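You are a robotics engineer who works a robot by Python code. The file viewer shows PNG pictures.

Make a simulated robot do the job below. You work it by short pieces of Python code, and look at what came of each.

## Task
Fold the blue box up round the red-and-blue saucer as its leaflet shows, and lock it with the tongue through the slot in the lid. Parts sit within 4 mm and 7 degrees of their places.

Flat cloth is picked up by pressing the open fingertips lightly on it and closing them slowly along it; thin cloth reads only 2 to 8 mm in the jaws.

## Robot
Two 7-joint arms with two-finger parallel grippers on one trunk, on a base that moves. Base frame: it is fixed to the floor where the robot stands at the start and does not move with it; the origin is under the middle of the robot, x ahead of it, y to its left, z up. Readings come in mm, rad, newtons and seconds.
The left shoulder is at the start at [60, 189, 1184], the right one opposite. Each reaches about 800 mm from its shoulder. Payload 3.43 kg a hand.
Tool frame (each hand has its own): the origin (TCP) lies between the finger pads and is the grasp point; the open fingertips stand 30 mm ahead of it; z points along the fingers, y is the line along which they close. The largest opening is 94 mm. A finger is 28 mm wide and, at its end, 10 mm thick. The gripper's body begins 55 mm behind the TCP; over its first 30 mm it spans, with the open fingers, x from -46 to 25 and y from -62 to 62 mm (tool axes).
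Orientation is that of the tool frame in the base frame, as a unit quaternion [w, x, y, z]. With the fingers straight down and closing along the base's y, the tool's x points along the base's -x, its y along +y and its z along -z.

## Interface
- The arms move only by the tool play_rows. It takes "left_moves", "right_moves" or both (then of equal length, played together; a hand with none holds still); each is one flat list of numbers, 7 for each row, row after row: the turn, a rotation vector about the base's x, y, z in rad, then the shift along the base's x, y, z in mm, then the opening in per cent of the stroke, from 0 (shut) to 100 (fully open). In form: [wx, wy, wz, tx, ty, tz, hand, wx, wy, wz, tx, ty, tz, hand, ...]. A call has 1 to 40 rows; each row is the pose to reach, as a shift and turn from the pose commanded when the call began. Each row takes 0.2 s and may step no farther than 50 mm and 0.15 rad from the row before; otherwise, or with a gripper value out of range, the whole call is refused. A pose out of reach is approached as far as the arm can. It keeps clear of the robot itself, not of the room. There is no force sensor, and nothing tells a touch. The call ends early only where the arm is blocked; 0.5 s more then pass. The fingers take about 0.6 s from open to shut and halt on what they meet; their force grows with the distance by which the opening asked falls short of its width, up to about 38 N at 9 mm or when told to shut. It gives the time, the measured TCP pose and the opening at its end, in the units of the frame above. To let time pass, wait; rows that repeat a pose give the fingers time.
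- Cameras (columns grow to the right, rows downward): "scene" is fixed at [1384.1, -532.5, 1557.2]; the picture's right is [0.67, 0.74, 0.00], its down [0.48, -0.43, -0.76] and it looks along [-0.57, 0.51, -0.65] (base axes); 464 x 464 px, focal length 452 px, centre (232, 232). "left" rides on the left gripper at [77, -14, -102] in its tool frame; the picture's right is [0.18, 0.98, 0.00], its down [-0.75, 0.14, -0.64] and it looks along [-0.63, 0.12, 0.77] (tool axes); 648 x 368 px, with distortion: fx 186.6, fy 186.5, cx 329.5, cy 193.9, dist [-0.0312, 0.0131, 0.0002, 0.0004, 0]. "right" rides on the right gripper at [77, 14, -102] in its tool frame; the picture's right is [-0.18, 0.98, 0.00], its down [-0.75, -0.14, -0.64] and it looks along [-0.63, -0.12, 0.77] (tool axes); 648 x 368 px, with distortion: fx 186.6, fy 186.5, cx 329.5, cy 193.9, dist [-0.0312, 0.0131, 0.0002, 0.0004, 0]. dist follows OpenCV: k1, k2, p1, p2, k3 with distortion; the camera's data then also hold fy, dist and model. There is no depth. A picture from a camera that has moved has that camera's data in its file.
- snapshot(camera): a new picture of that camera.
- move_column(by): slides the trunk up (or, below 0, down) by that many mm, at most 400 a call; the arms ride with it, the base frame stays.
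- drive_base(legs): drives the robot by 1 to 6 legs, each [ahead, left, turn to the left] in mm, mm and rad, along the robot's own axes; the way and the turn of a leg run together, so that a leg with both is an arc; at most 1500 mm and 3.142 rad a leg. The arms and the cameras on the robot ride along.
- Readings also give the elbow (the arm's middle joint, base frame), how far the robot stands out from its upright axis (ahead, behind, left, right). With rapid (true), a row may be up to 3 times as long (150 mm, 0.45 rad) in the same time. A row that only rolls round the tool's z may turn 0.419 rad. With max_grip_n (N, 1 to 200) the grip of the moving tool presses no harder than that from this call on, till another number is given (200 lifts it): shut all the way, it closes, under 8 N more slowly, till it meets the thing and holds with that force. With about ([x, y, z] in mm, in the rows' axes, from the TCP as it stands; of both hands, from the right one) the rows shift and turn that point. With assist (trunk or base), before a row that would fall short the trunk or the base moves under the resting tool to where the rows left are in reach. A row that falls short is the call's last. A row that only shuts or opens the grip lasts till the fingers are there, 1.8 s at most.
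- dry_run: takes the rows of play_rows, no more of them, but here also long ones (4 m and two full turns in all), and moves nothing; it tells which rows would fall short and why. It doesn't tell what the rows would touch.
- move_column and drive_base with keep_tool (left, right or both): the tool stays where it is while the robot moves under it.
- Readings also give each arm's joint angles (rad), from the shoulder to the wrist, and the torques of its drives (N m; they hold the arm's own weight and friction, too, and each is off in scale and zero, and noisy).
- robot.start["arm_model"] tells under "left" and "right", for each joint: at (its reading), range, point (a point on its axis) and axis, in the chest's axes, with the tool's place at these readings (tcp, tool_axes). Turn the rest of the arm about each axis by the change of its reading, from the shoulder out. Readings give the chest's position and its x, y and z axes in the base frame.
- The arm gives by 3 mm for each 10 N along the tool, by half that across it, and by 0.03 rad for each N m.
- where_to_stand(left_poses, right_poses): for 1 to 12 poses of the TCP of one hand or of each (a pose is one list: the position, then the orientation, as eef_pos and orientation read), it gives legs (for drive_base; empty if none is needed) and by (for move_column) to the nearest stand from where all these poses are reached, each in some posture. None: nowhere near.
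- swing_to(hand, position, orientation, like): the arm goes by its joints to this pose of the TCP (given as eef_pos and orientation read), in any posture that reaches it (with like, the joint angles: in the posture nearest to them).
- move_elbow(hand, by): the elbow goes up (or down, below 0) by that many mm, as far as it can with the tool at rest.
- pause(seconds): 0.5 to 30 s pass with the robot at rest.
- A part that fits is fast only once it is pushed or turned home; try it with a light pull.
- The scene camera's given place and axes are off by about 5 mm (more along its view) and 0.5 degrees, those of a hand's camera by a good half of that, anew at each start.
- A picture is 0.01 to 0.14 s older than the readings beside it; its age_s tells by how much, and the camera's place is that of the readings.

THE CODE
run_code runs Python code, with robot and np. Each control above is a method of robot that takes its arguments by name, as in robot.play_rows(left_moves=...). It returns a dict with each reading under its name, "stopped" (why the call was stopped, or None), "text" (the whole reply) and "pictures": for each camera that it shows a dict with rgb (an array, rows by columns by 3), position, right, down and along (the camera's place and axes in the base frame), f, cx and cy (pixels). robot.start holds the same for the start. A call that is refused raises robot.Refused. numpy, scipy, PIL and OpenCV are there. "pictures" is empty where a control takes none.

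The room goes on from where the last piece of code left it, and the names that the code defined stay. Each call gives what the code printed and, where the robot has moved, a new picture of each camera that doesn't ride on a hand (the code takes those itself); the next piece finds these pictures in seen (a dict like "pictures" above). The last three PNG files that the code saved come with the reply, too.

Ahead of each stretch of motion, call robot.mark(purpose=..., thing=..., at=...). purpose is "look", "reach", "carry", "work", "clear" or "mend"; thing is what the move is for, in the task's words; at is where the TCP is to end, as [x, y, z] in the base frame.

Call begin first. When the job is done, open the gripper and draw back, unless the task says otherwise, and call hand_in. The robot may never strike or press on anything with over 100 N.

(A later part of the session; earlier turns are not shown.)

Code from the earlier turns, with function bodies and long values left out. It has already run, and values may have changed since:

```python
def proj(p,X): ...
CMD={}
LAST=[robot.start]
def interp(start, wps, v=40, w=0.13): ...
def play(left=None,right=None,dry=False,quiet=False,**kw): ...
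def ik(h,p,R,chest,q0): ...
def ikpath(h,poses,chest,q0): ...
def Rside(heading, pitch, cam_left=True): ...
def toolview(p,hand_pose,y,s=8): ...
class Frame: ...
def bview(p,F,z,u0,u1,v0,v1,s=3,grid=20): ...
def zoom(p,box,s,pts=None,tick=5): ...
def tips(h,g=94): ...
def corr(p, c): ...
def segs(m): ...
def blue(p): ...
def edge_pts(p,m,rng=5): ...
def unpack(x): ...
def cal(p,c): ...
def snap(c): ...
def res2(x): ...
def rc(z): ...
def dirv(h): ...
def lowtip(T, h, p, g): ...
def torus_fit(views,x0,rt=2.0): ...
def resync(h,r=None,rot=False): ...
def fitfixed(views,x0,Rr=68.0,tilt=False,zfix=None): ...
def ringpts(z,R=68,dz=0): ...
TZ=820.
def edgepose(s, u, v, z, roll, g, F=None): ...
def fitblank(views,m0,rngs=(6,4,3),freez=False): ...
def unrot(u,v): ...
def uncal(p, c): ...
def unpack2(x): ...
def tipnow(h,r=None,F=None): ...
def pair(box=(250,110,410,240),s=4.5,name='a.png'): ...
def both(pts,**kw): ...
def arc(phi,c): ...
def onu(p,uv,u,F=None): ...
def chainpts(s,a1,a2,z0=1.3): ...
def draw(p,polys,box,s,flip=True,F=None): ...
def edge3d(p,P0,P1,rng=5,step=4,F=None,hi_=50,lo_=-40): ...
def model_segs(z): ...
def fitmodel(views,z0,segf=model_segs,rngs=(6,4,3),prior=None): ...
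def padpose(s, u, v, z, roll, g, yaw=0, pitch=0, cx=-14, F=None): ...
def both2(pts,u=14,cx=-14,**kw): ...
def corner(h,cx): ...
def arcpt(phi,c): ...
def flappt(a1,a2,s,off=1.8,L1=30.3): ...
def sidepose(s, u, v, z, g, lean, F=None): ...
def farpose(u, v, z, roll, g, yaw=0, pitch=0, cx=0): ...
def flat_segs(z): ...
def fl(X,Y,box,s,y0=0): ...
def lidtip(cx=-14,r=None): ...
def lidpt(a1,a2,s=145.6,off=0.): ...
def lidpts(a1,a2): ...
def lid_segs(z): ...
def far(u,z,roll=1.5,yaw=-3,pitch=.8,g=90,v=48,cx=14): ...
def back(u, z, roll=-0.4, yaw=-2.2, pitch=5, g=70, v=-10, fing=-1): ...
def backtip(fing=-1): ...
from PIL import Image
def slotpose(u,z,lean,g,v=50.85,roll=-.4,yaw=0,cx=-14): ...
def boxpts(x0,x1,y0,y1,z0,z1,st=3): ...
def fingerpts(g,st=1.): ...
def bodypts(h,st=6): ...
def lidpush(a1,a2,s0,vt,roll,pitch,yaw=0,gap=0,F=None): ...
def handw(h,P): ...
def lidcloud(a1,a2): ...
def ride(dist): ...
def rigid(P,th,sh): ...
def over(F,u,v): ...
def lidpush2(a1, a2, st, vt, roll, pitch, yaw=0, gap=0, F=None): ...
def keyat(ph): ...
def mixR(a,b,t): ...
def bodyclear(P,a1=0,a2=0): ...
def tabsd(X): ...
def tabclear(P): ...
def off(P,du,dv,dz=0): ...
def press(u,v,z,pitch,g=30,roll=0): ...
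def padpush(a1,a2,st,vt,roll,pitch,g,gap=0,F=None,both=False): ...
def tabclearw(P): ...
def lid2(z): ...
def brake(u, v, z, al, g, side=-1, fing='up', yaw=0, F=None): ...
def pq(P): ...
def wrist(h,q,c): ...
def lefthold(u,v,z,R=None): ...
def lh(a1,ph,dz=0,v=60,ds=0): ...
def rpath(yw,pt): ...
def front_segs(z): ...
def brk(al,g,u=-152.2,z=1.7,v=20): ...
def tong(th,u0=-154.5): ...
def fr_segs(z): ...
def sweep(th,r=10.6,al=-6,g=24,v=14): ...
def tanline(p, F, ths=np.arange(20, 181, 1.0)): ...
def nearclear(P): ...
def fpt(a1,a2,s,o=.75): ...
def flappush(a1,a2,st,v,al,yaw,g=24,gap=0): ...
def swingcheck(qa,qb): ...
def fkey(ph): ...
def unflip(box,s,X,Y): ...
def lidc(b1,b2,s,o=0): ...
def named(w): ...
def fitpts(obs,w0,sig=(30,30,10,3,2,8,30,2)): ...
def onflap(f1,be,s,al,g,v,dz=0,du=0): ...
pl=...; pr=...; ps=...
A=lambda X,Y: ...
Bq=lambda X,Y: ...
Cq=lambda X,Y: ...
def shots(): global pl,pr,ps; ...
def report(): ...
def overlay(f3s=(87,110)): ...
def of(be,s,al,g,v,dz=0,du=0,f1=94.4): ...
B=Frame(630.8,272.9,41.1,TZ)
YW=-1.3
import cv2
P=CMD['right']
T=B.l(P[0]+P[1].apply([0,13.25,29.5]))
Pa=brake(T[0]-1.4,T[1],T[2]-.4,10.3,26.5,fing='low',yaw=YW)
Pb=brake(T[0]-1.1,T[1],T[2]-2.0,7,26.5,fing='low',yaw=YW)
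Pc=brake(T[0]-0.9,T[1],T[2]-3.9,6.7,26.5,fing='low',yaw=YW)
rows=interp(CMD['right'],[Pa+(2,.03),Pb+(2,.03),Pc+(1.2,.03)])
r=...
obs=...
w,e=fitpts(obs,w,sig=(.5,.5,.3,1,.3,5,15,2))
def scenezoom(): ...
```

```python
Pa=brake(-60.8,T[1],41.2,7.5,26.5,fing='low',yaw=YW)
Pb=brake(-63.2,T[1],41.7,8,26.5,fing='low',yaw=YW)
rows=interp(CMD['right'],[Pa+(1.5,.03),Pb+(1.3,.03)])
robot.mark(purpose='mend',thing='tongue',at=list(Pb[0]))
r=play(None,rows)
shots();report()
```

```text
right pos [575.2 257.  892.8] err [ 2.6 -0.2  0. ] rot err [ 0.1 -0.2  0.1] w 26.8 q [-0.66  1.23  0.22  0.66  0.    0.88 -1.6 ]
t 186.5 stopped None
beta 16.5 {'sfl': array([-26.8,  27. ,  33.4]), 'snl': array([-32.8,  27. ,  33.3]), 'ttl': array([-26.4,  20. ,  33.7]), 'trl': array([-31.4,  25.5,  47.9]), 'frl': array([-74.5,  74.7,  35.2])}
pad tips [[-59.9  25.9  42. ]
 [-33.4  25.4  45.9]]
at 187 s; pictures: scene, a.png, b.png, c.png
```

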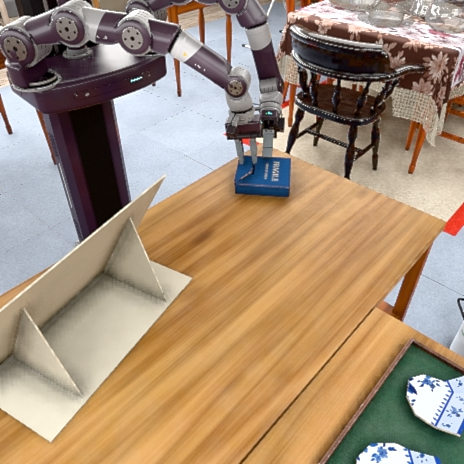

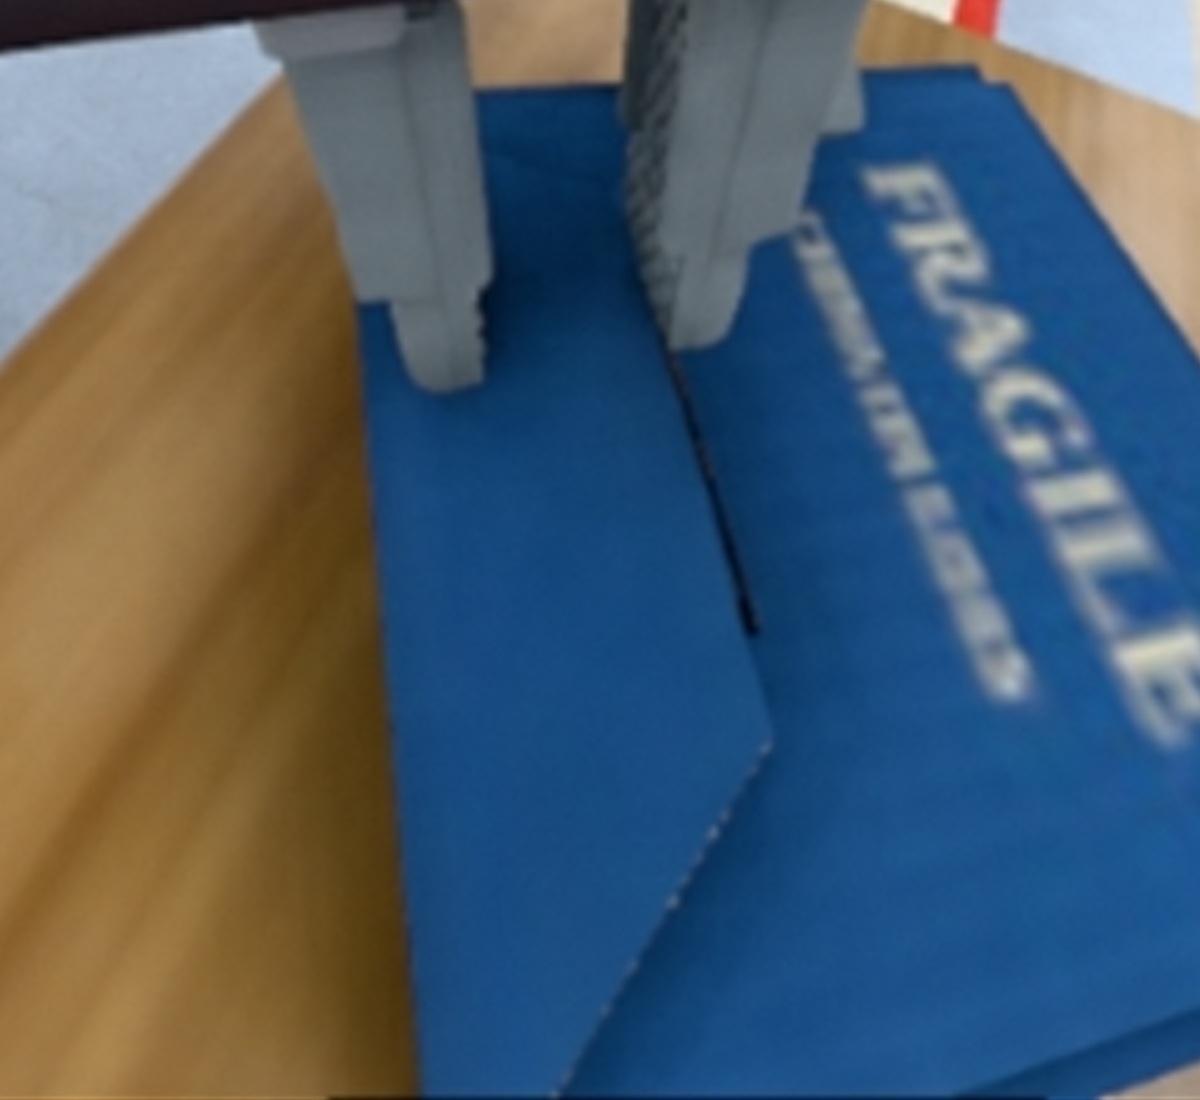

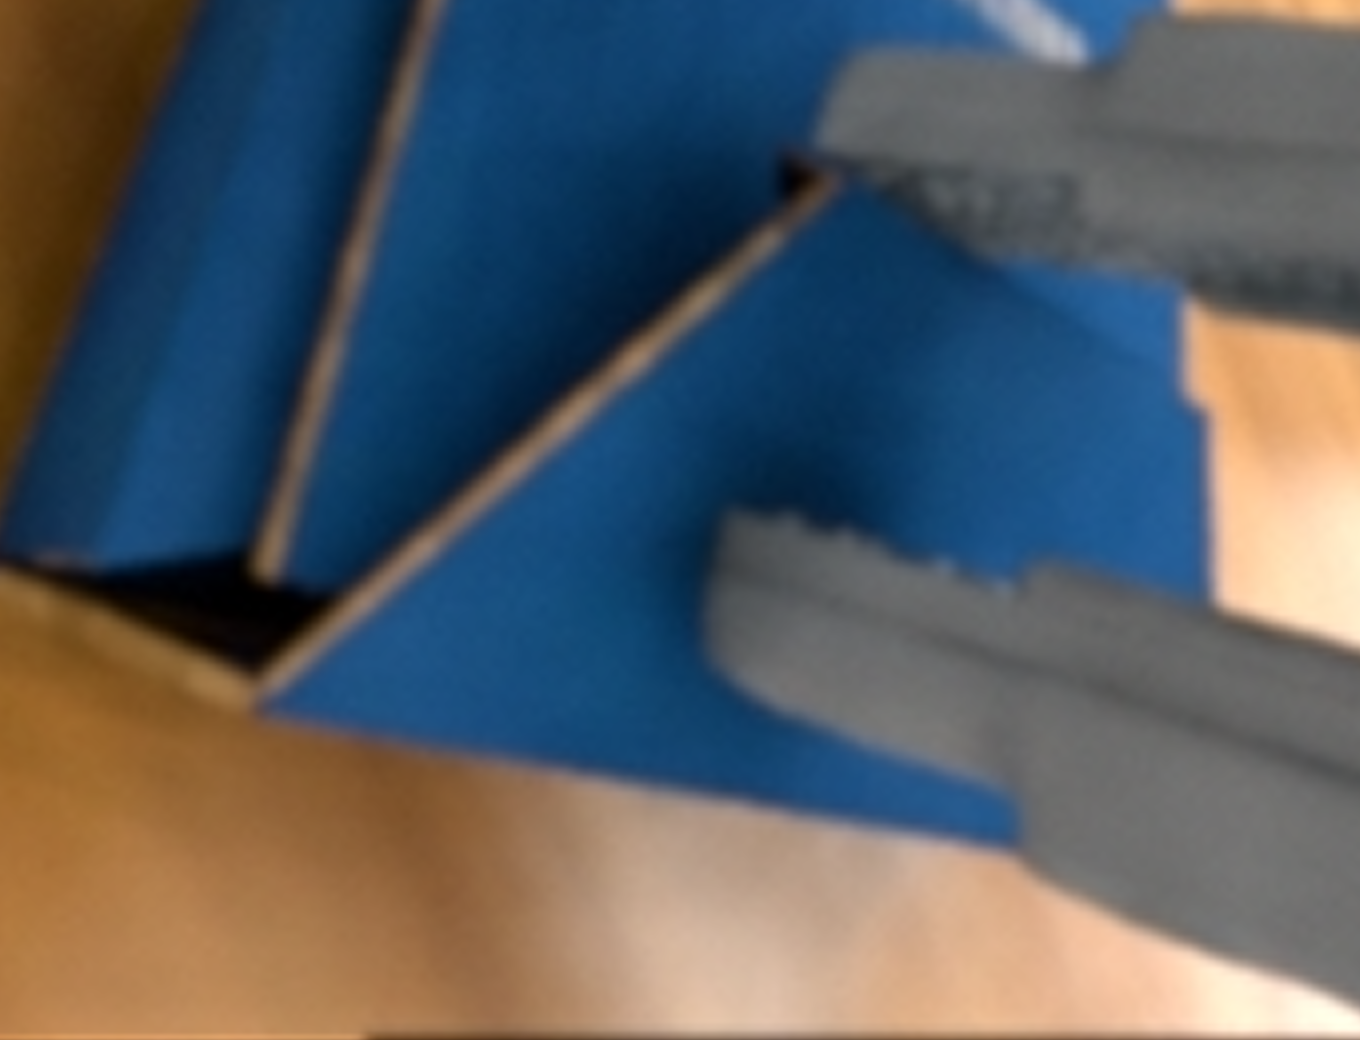

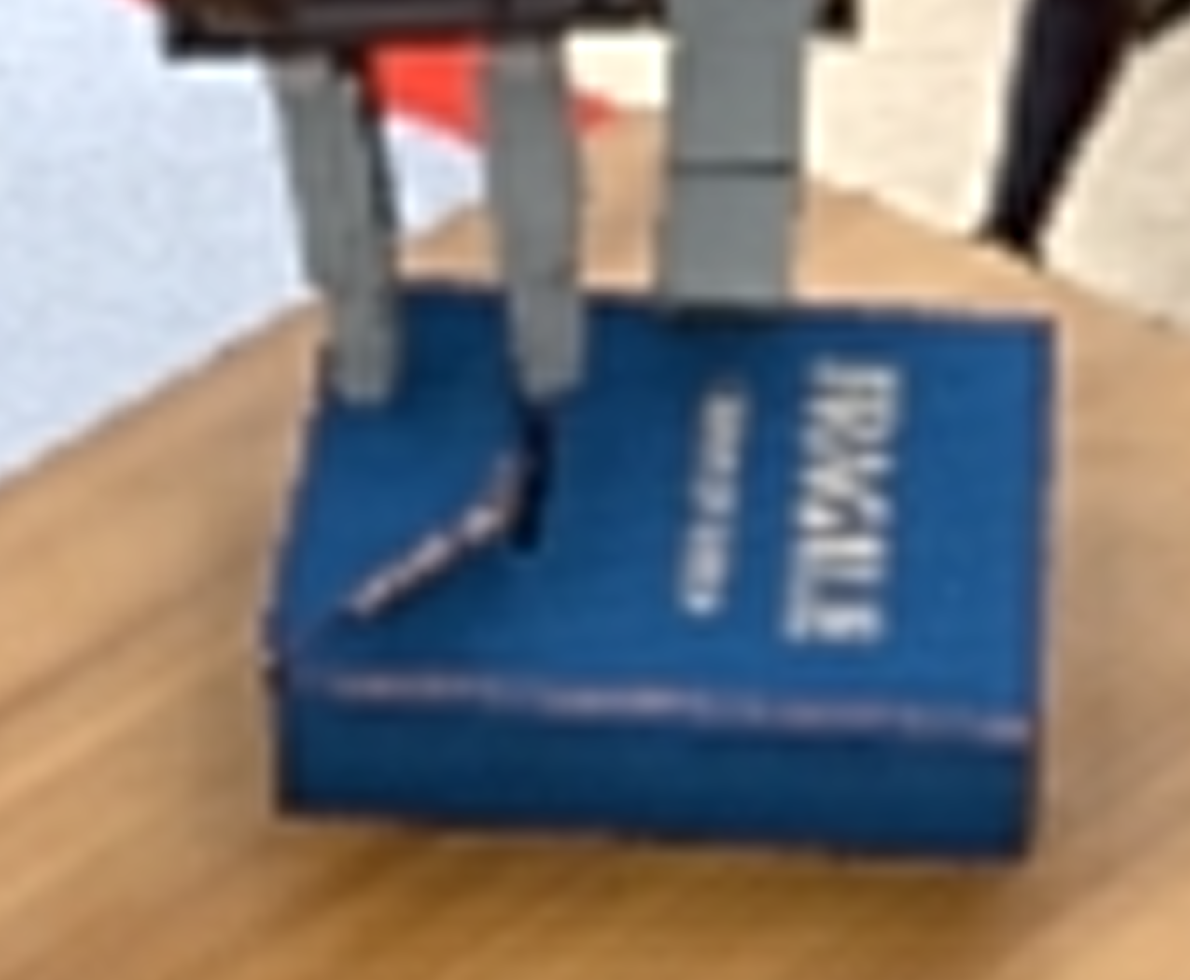

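```python
obs=[(pr,{'fcr':A(772,738),'sfr':A(760,634)}),(pl,{'fcl':Bq(835,176),'frl':Bq(257,696),'lnl':Bq(264,578),'fcr':Bq(1206,408),'sfl':Bq(782,140)}),(ps,{'fcr':Cq(500,512),'bfr':Cq(280,812),'bbr':Cq(1030,858),'lfl':Cq(1055,320)})]
w,e=fitpts(obs,w,sig=(.5,.5,.3,1,.3,8,15,2));report()
overlay((87,100));scenezoom()
Image.fromarray(zoom(pr,(270,80,320,160),14,None,0)[::-1,::-1].copy()).save('c.png')
```

```text
[630.4 272.6  40.9  92.   88.2  85.4  74.9  87. ] [ 0.4  0.8  0.2  0.3  0.1  0.3  0.1 -0.8 -0.8]
[-0.2  0.5  0.  -0.4 -0.4  0.1  0.  -0.3 -0.2  0.   0.2  0.2  0.4  0.2
 -0.5  0.3 -0.6 -0.   0.4  0.6  0.3  0. ]
beta 19.6 {'sfl': array([-26.7,  27. ,  33.5]), 'snl': array([-32.7,  27. ,  33.5]), 'ttl': array([-29.6,  20. ,  36.2]), 'trl': array([-35.5,  25.5,  50.2]), 'frl': array([-77.7,  74.7,  35.1])}
pad tips [[-60.1  24.9  41.9]
 [-33.6  24.4  45.7]]
87 [-29.6 -20.   36.2] [[354.0, 360.0], [438.0, 491.0], [484.0, 191.0], [470.0, 580.0], [385.0, 575.0], [531.0, 174.0]]
95 [-31.6 -20.   35.6] [[354.0, 360.0], [410.0, 497.0], [456.0, 197.0], [470.0, 580.0], [385.0, 575.0], [531.0, 174.0]]
103 [-33.7 -20.   35.2] [[354.0, 360.0], [380.0, 500.0], [428.0, 200.0], [470.0, 580.0], [385.0, 575.0], [531.0, 174.0]]
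at 187 s; pictures: b.png, a.png, c.png
```

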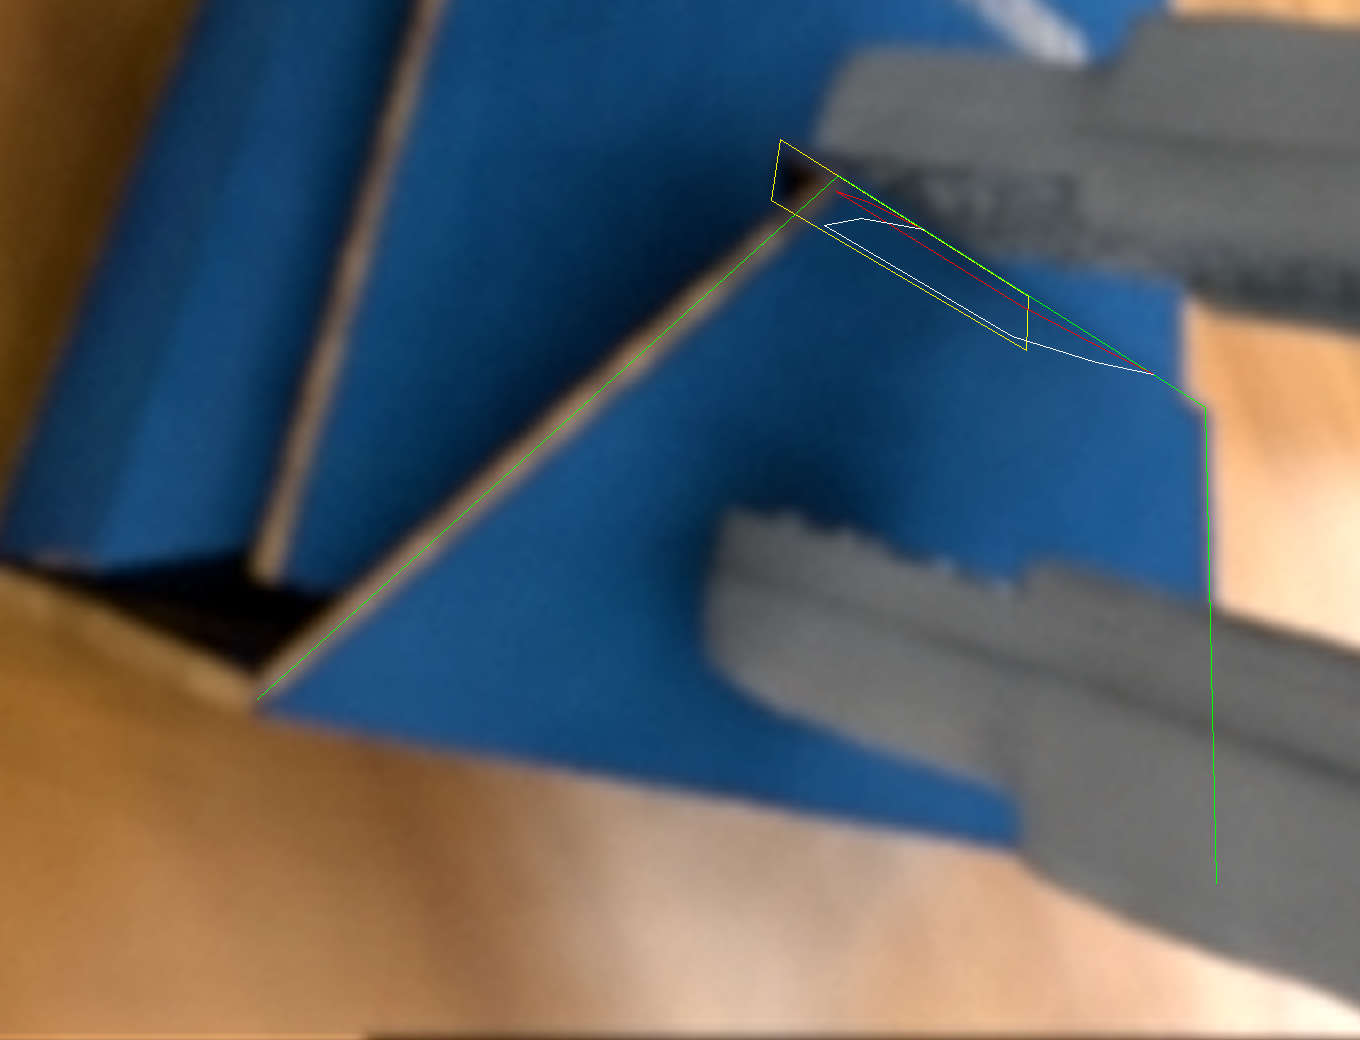

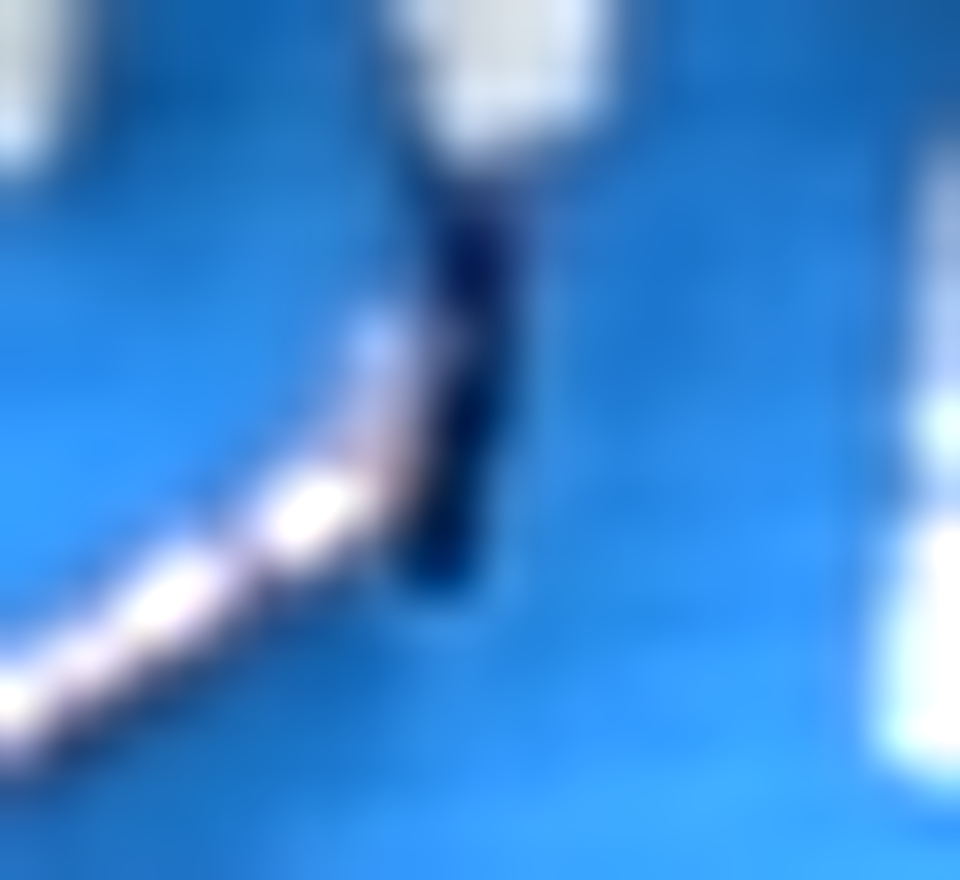

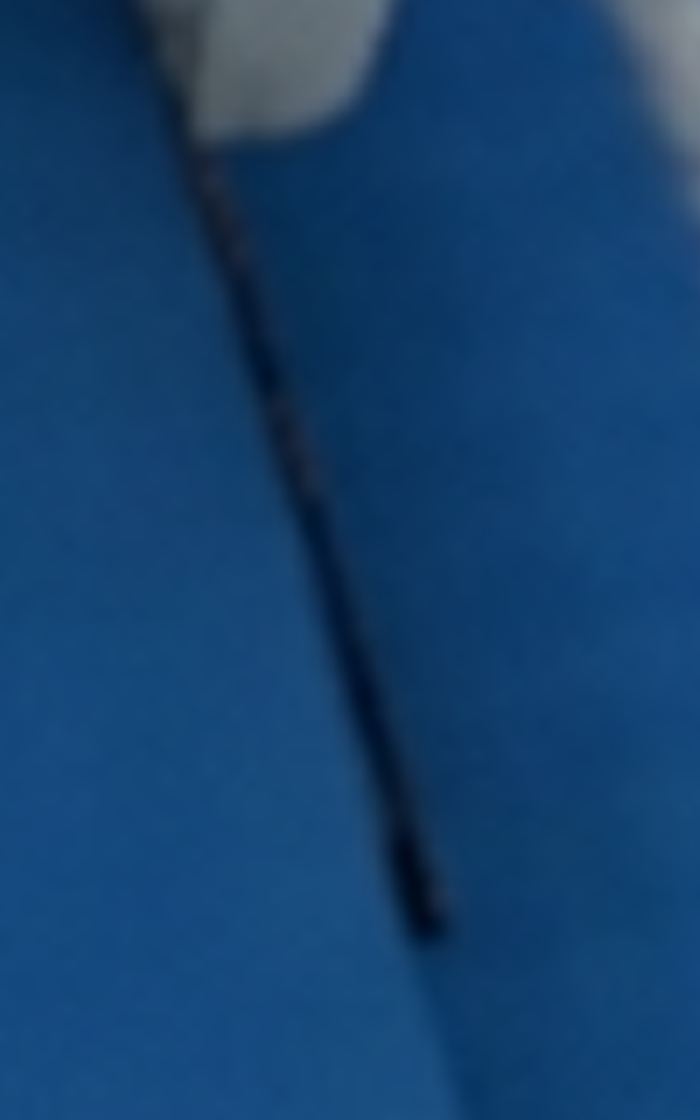

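```python
Pa=brake(-62.9,T[1],39.2,6.9,26.5,fing='low',yaw=YW)
Pb=brake(-62.5,T[1],36.4,6.7,26.5,fing='low',yaw=YW)
rows=interp(CMD['right'],[Pa+(1.5,.03),Pb+(1.5,.03)])
r=play(None,rows,dry=True)
if 'every row' in r['text']:
    robot.mark(purpose='work',thing='tongue',at=list(Pb[0]))
    r=play(None,rows)
    shots();report()
```

```text
every row is in reach
right pos [576.2 258.9 892.5] err [2.6 0.8 5.3] rot err [ 0.5 -0.1  0.2] w 26.8 q [-0.66  1.28  0.18  0.62  0.01  0.94 -1.6 ]
t 187.6 stopped None
beta 19.6 {'sfl': array([-26.7,  27. ,  33.5]), 'snl': array([-32.7,  27. ,  33.5]), 'ttl': array([-29.6,  20. ,  36.2]), 'trl': array([-35.5,  25.5,  50.2]), 'frl': array([-77.7,  74.7,  35.1])}
pad tips [[-58.7  25.9  41.8]
 [-32.1  25.4  45.1]]
at 188 s; pictures: scene, a.png, b.png, c.png
```

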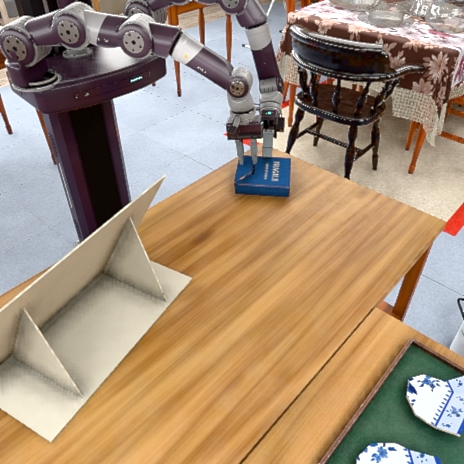

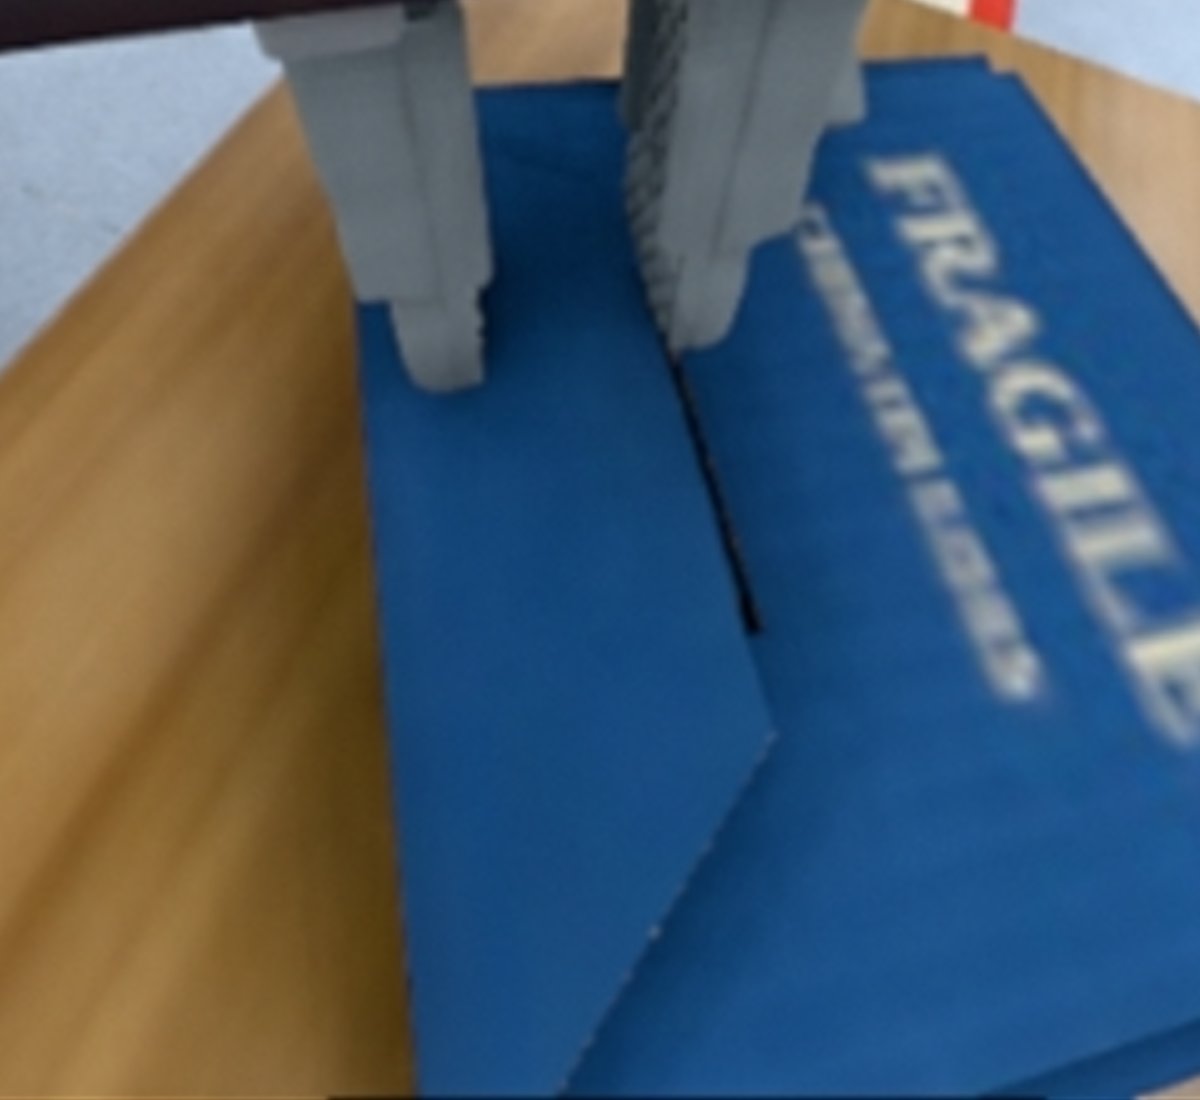

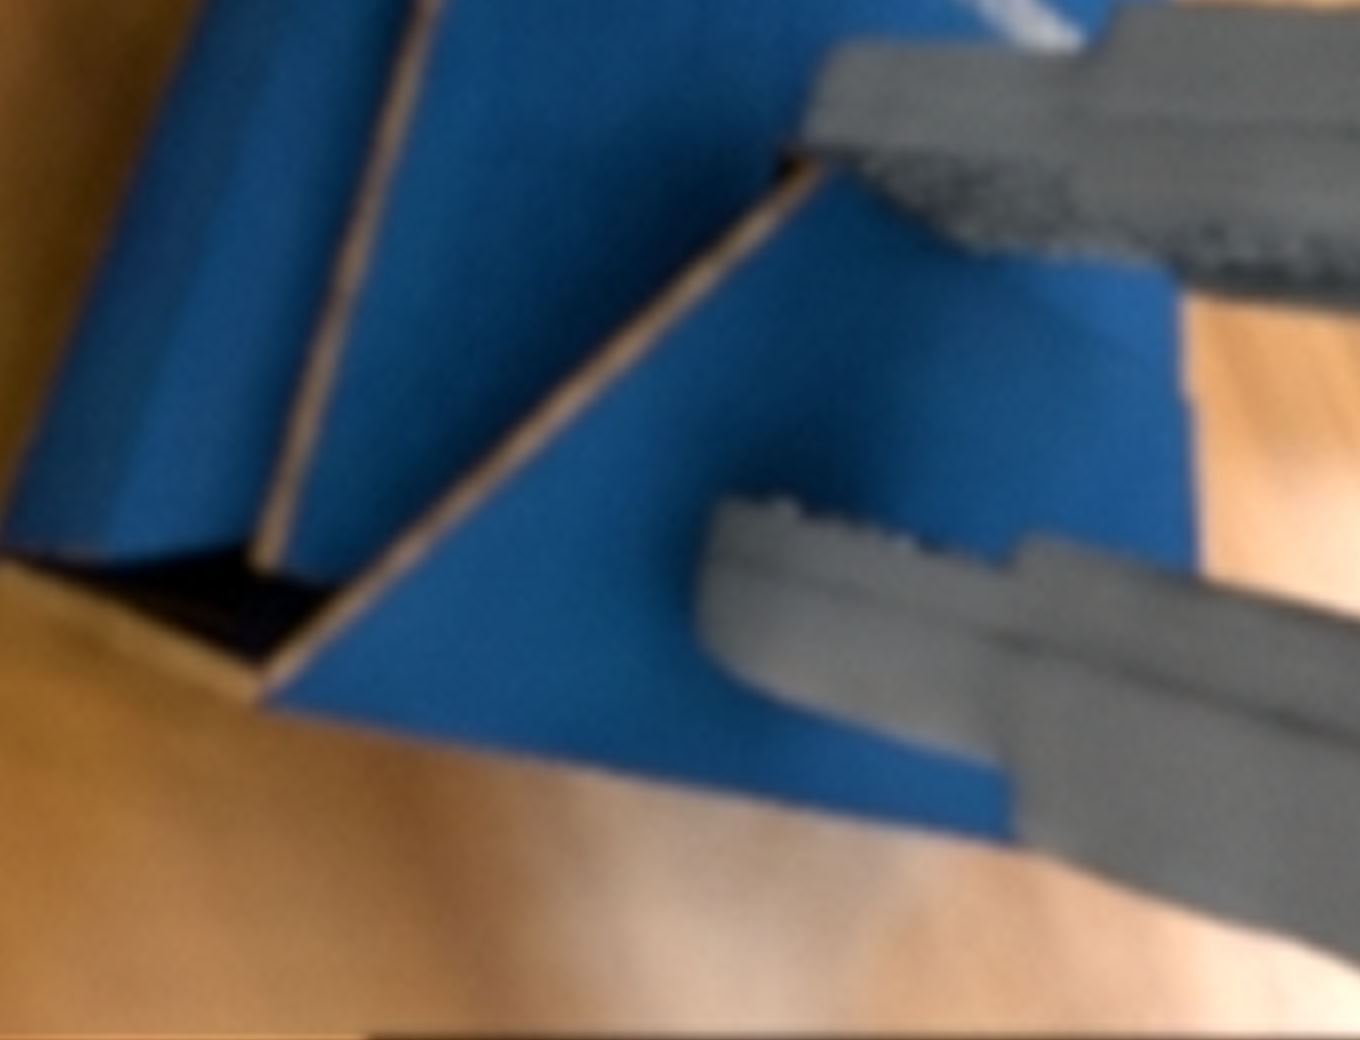

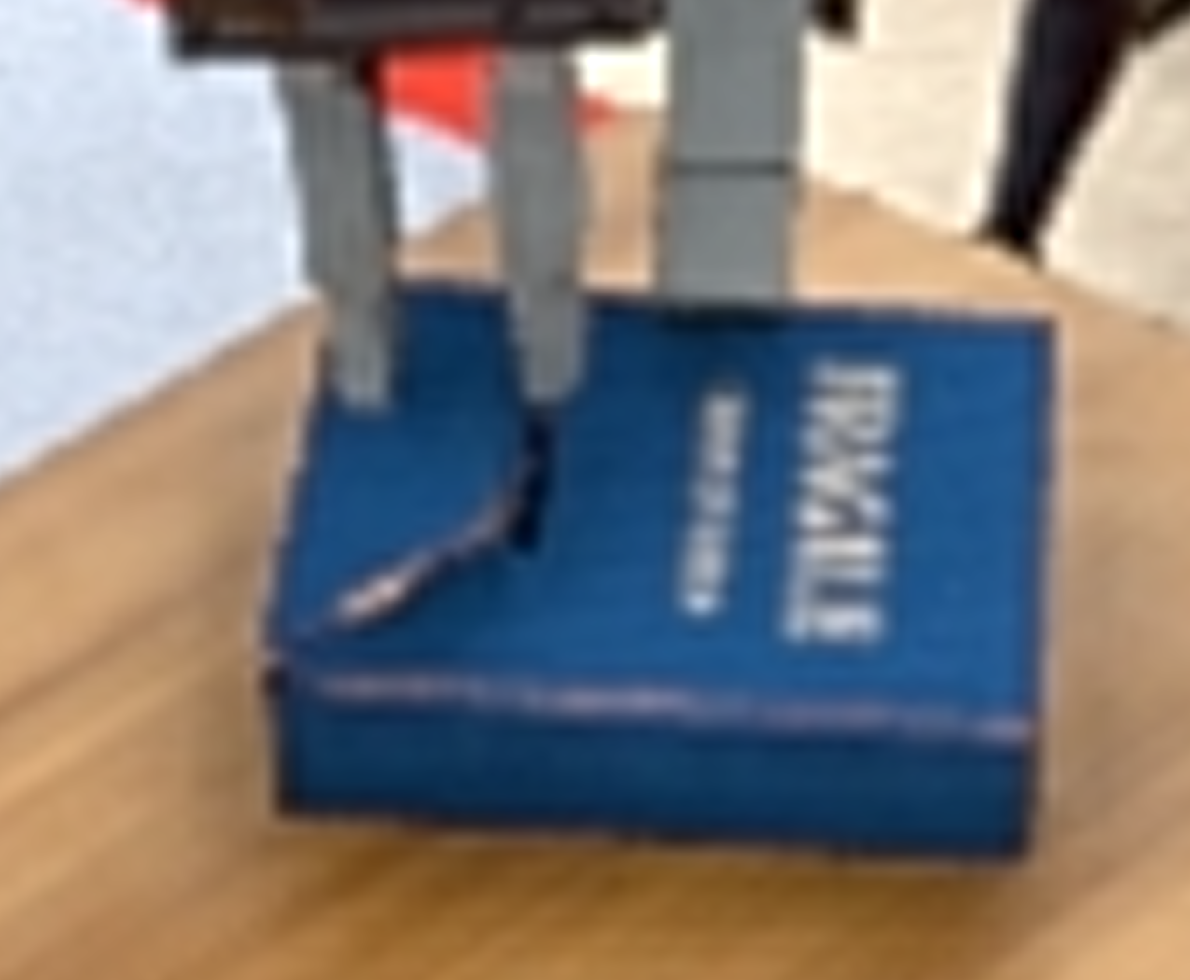

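```python
obs=[(pr,{'fcr':A(775,738),'sfr':A(764,631)}),(pl,{'fcl':Bq(825,162),'frl':Bq(257,694),'lnl':Bq(263,572),'fcr':Bq(1192,398),'sfl':Bq(780,140)}),(ps,{'fcr':Cq(505,518),'bfr':Cq(280,812),'bbr':Cq(1030,858),'lfl':Cq(1055,320)})]
w,e=fitpts(obs,w,sig=(.5,.5,.3,1,.3,8,15,2));report()
scenezoom()
acc=np.mean([snap('right')['rgb'].astype(float) for _ in range(6)],0)
box=(275,85,315,160);im=np.clip(acc[box[1]:box[3],box[0]:box[2]]*2.2,0,255).astype(np.uint8);k=16
im=Image.fromarray(cv2.resize(im,None,fx=k,fy=k,interpolation=cv2.INTER_CUBIC));im2=im.copy()
from PIL import ImageDraw
d=ImageDraw.Draw(im2);q=dict(pr,position=pr['position']+e[0]);F=Frame(*w[:3],TZ)
def pl_(P,c): d.line([tuple(x) for x in (proj(q,F.w(np.array(P)))-box[:2])*k],fill=c,width=1)
D=named(w);pl_([D[n] for n in ('sfl','snl','snr','sfr','sfl')],'yellow');pl_([D[n] for n in ('frl','fcl','fcr','frr')],'lime')
for f3,c in ((87,'red'),(97,'white')):
    ww=w.copy();ww[7]=f3;D=named(ww);pl_([D[n] for n in ('trl','tkl','ttl','ttr','tkr','trr')],c)
Image.fromarray(np.hstack([np.array(im)[::-1,::-1],np.array(im2)[::-1,::-1]])).save('c.png')
print(LAST[0]['right_joint torques'])
```

```text
[630.1 272.6  41.   92.2  88.1  85.3  77.5  87. ] [ 0.2  0.8  0.1  1.7 -0.   0.3 -0.  -1.  -0.8]
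[-0.1  0.6 -0.  -0.5  0.1 -0.5 -0.3  0.1 -0.1 -0.  -0.   0.   0.2  0.5
 -0.7  0.5 -0.6 -0.1  0.4  0.5  0.2 -0.1]
beta 17.3 {'sfl': array([-26.9,  27. ,  33.2]), 'snl': array([-32.9,  27. ,  33.2]), 'ttl': array([-29.7,  20. ,  34.2]), 'trl': array([-35. ,  25.5,  48.4]), 'frl': array([-77.9,  74.7,  35.1])}
pad tips [[-58.6  25.8  41.7]
 [-32.   25.3  45. ]]
87 [-29.7 -20.   34.2] [[361.0, 380.0], [436.0, 513.0], [482.0, 213.0], [468.0, 582.0], [384.0, 577.0], [529.0, 177.0]]
95 [-31.8 -20.   33.6] [[361.0, 380.0], [408.0, 519.0], [454.0, 219.0], [468.0, 582.0], [384.0, 577.0], [529.0, 177.0]]
103 [-33.9 -20.   33.3] [[361.0, 380.0], [378.0, 520.0], [425.0, 220.0], [468.0, 582.0], [384.0, 577.0], [529.0, 177.0]]
[0.79, -11.6, -6.58, -2.0, 0.08, 0.06, 0.08]
at 188 s; pictures: a.png, c.png
```

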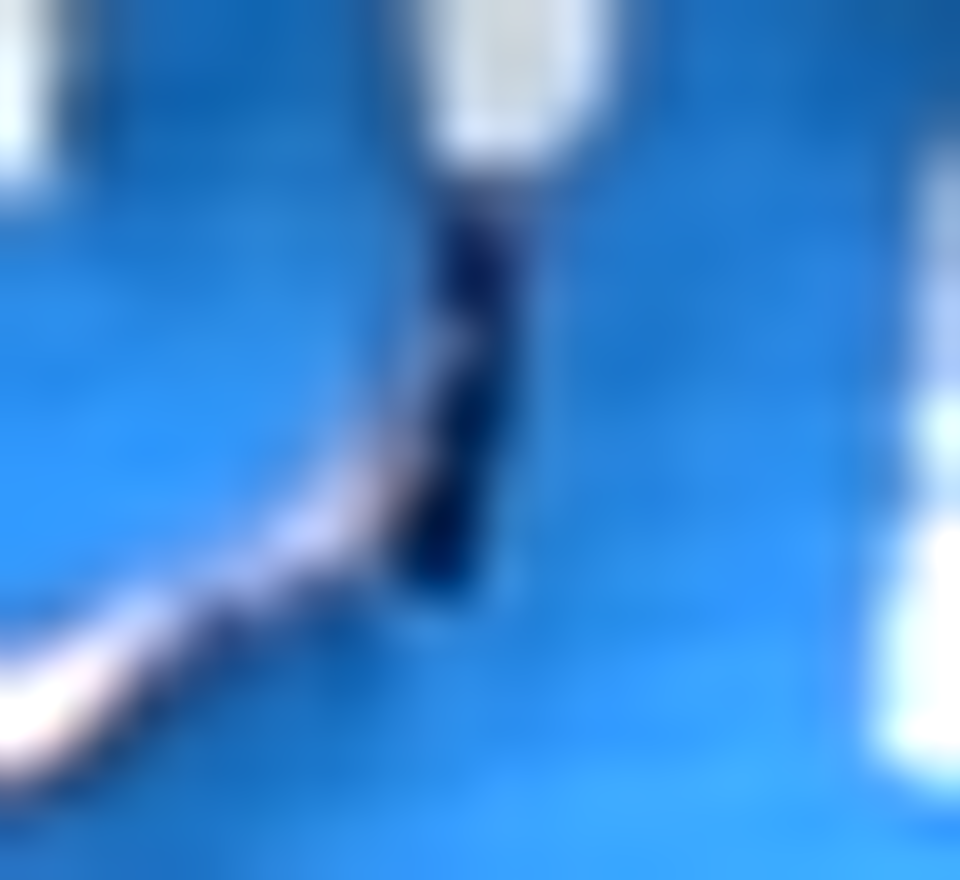

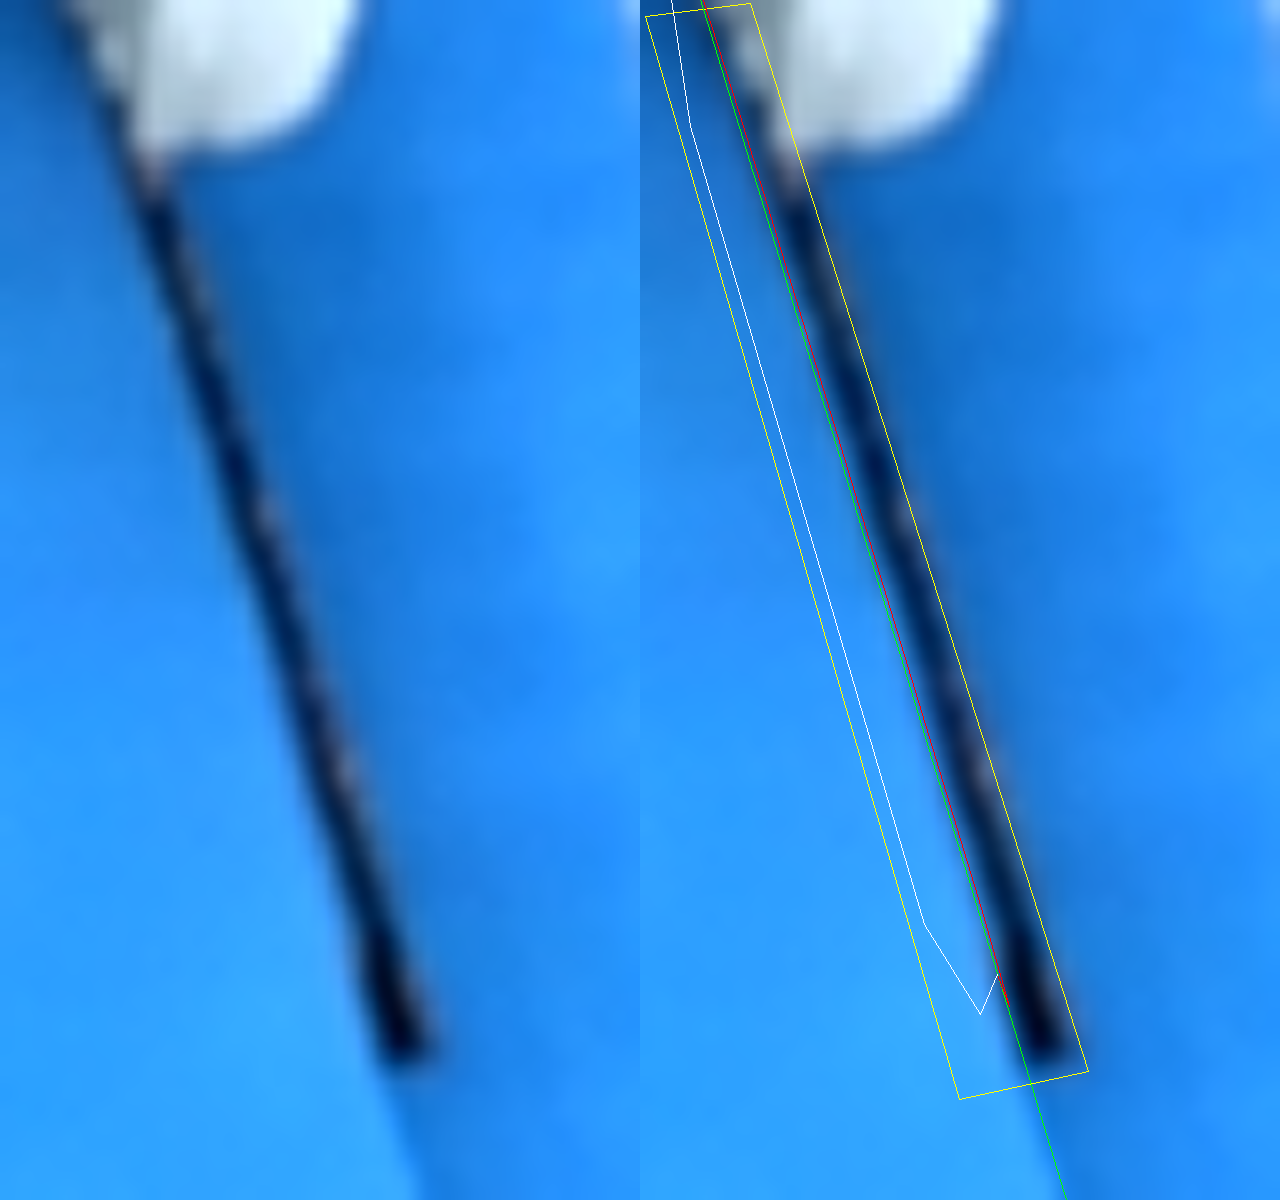

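```python
P0=brake(-62.5,T[1],39.8,7.2,26.5,fing='low',yaw=YW)
Pa=off(P0,1.8,0,.3);Pb=off(P0,3.6,0,.3)
rows=[off(CMD['right'],0,0,1.7),P0,Pa,(Pb[0],Pb[1],30.4),(Pb[0],Pb[1],30.4)]
robot.mark(purpose='mend',thing='tongue',at=list(Pb[0]))
r=play(None,rows)
shots();report()
```

```text
right pos [576.2 259.8 893.5] err [ 0.1 -0.5  2.5] rot err [0.1 0.4 0.1] w 30.6 q [-0.66  1.3   0.16  0.6   0.01  0.95 -1.6 ]
t 188.6 stopped None
beta 17.3 {'sfl': array([-26.9,  27. ,  33.2]), 'snl': array([-32.9,  27. ,  33.2]), 'ttl': array([-29.7,  20. ,  34.2]), 'trl': array([-35. ,  25.5,  48.4]), 'frl': array([-77.9,  74.7,  35.1])}
pad tips [[-60.   26.6  42.5]
 [-29.6  26.   46.2]]
at 189 s; pictures: scene, a.png, b.png, c.png
```

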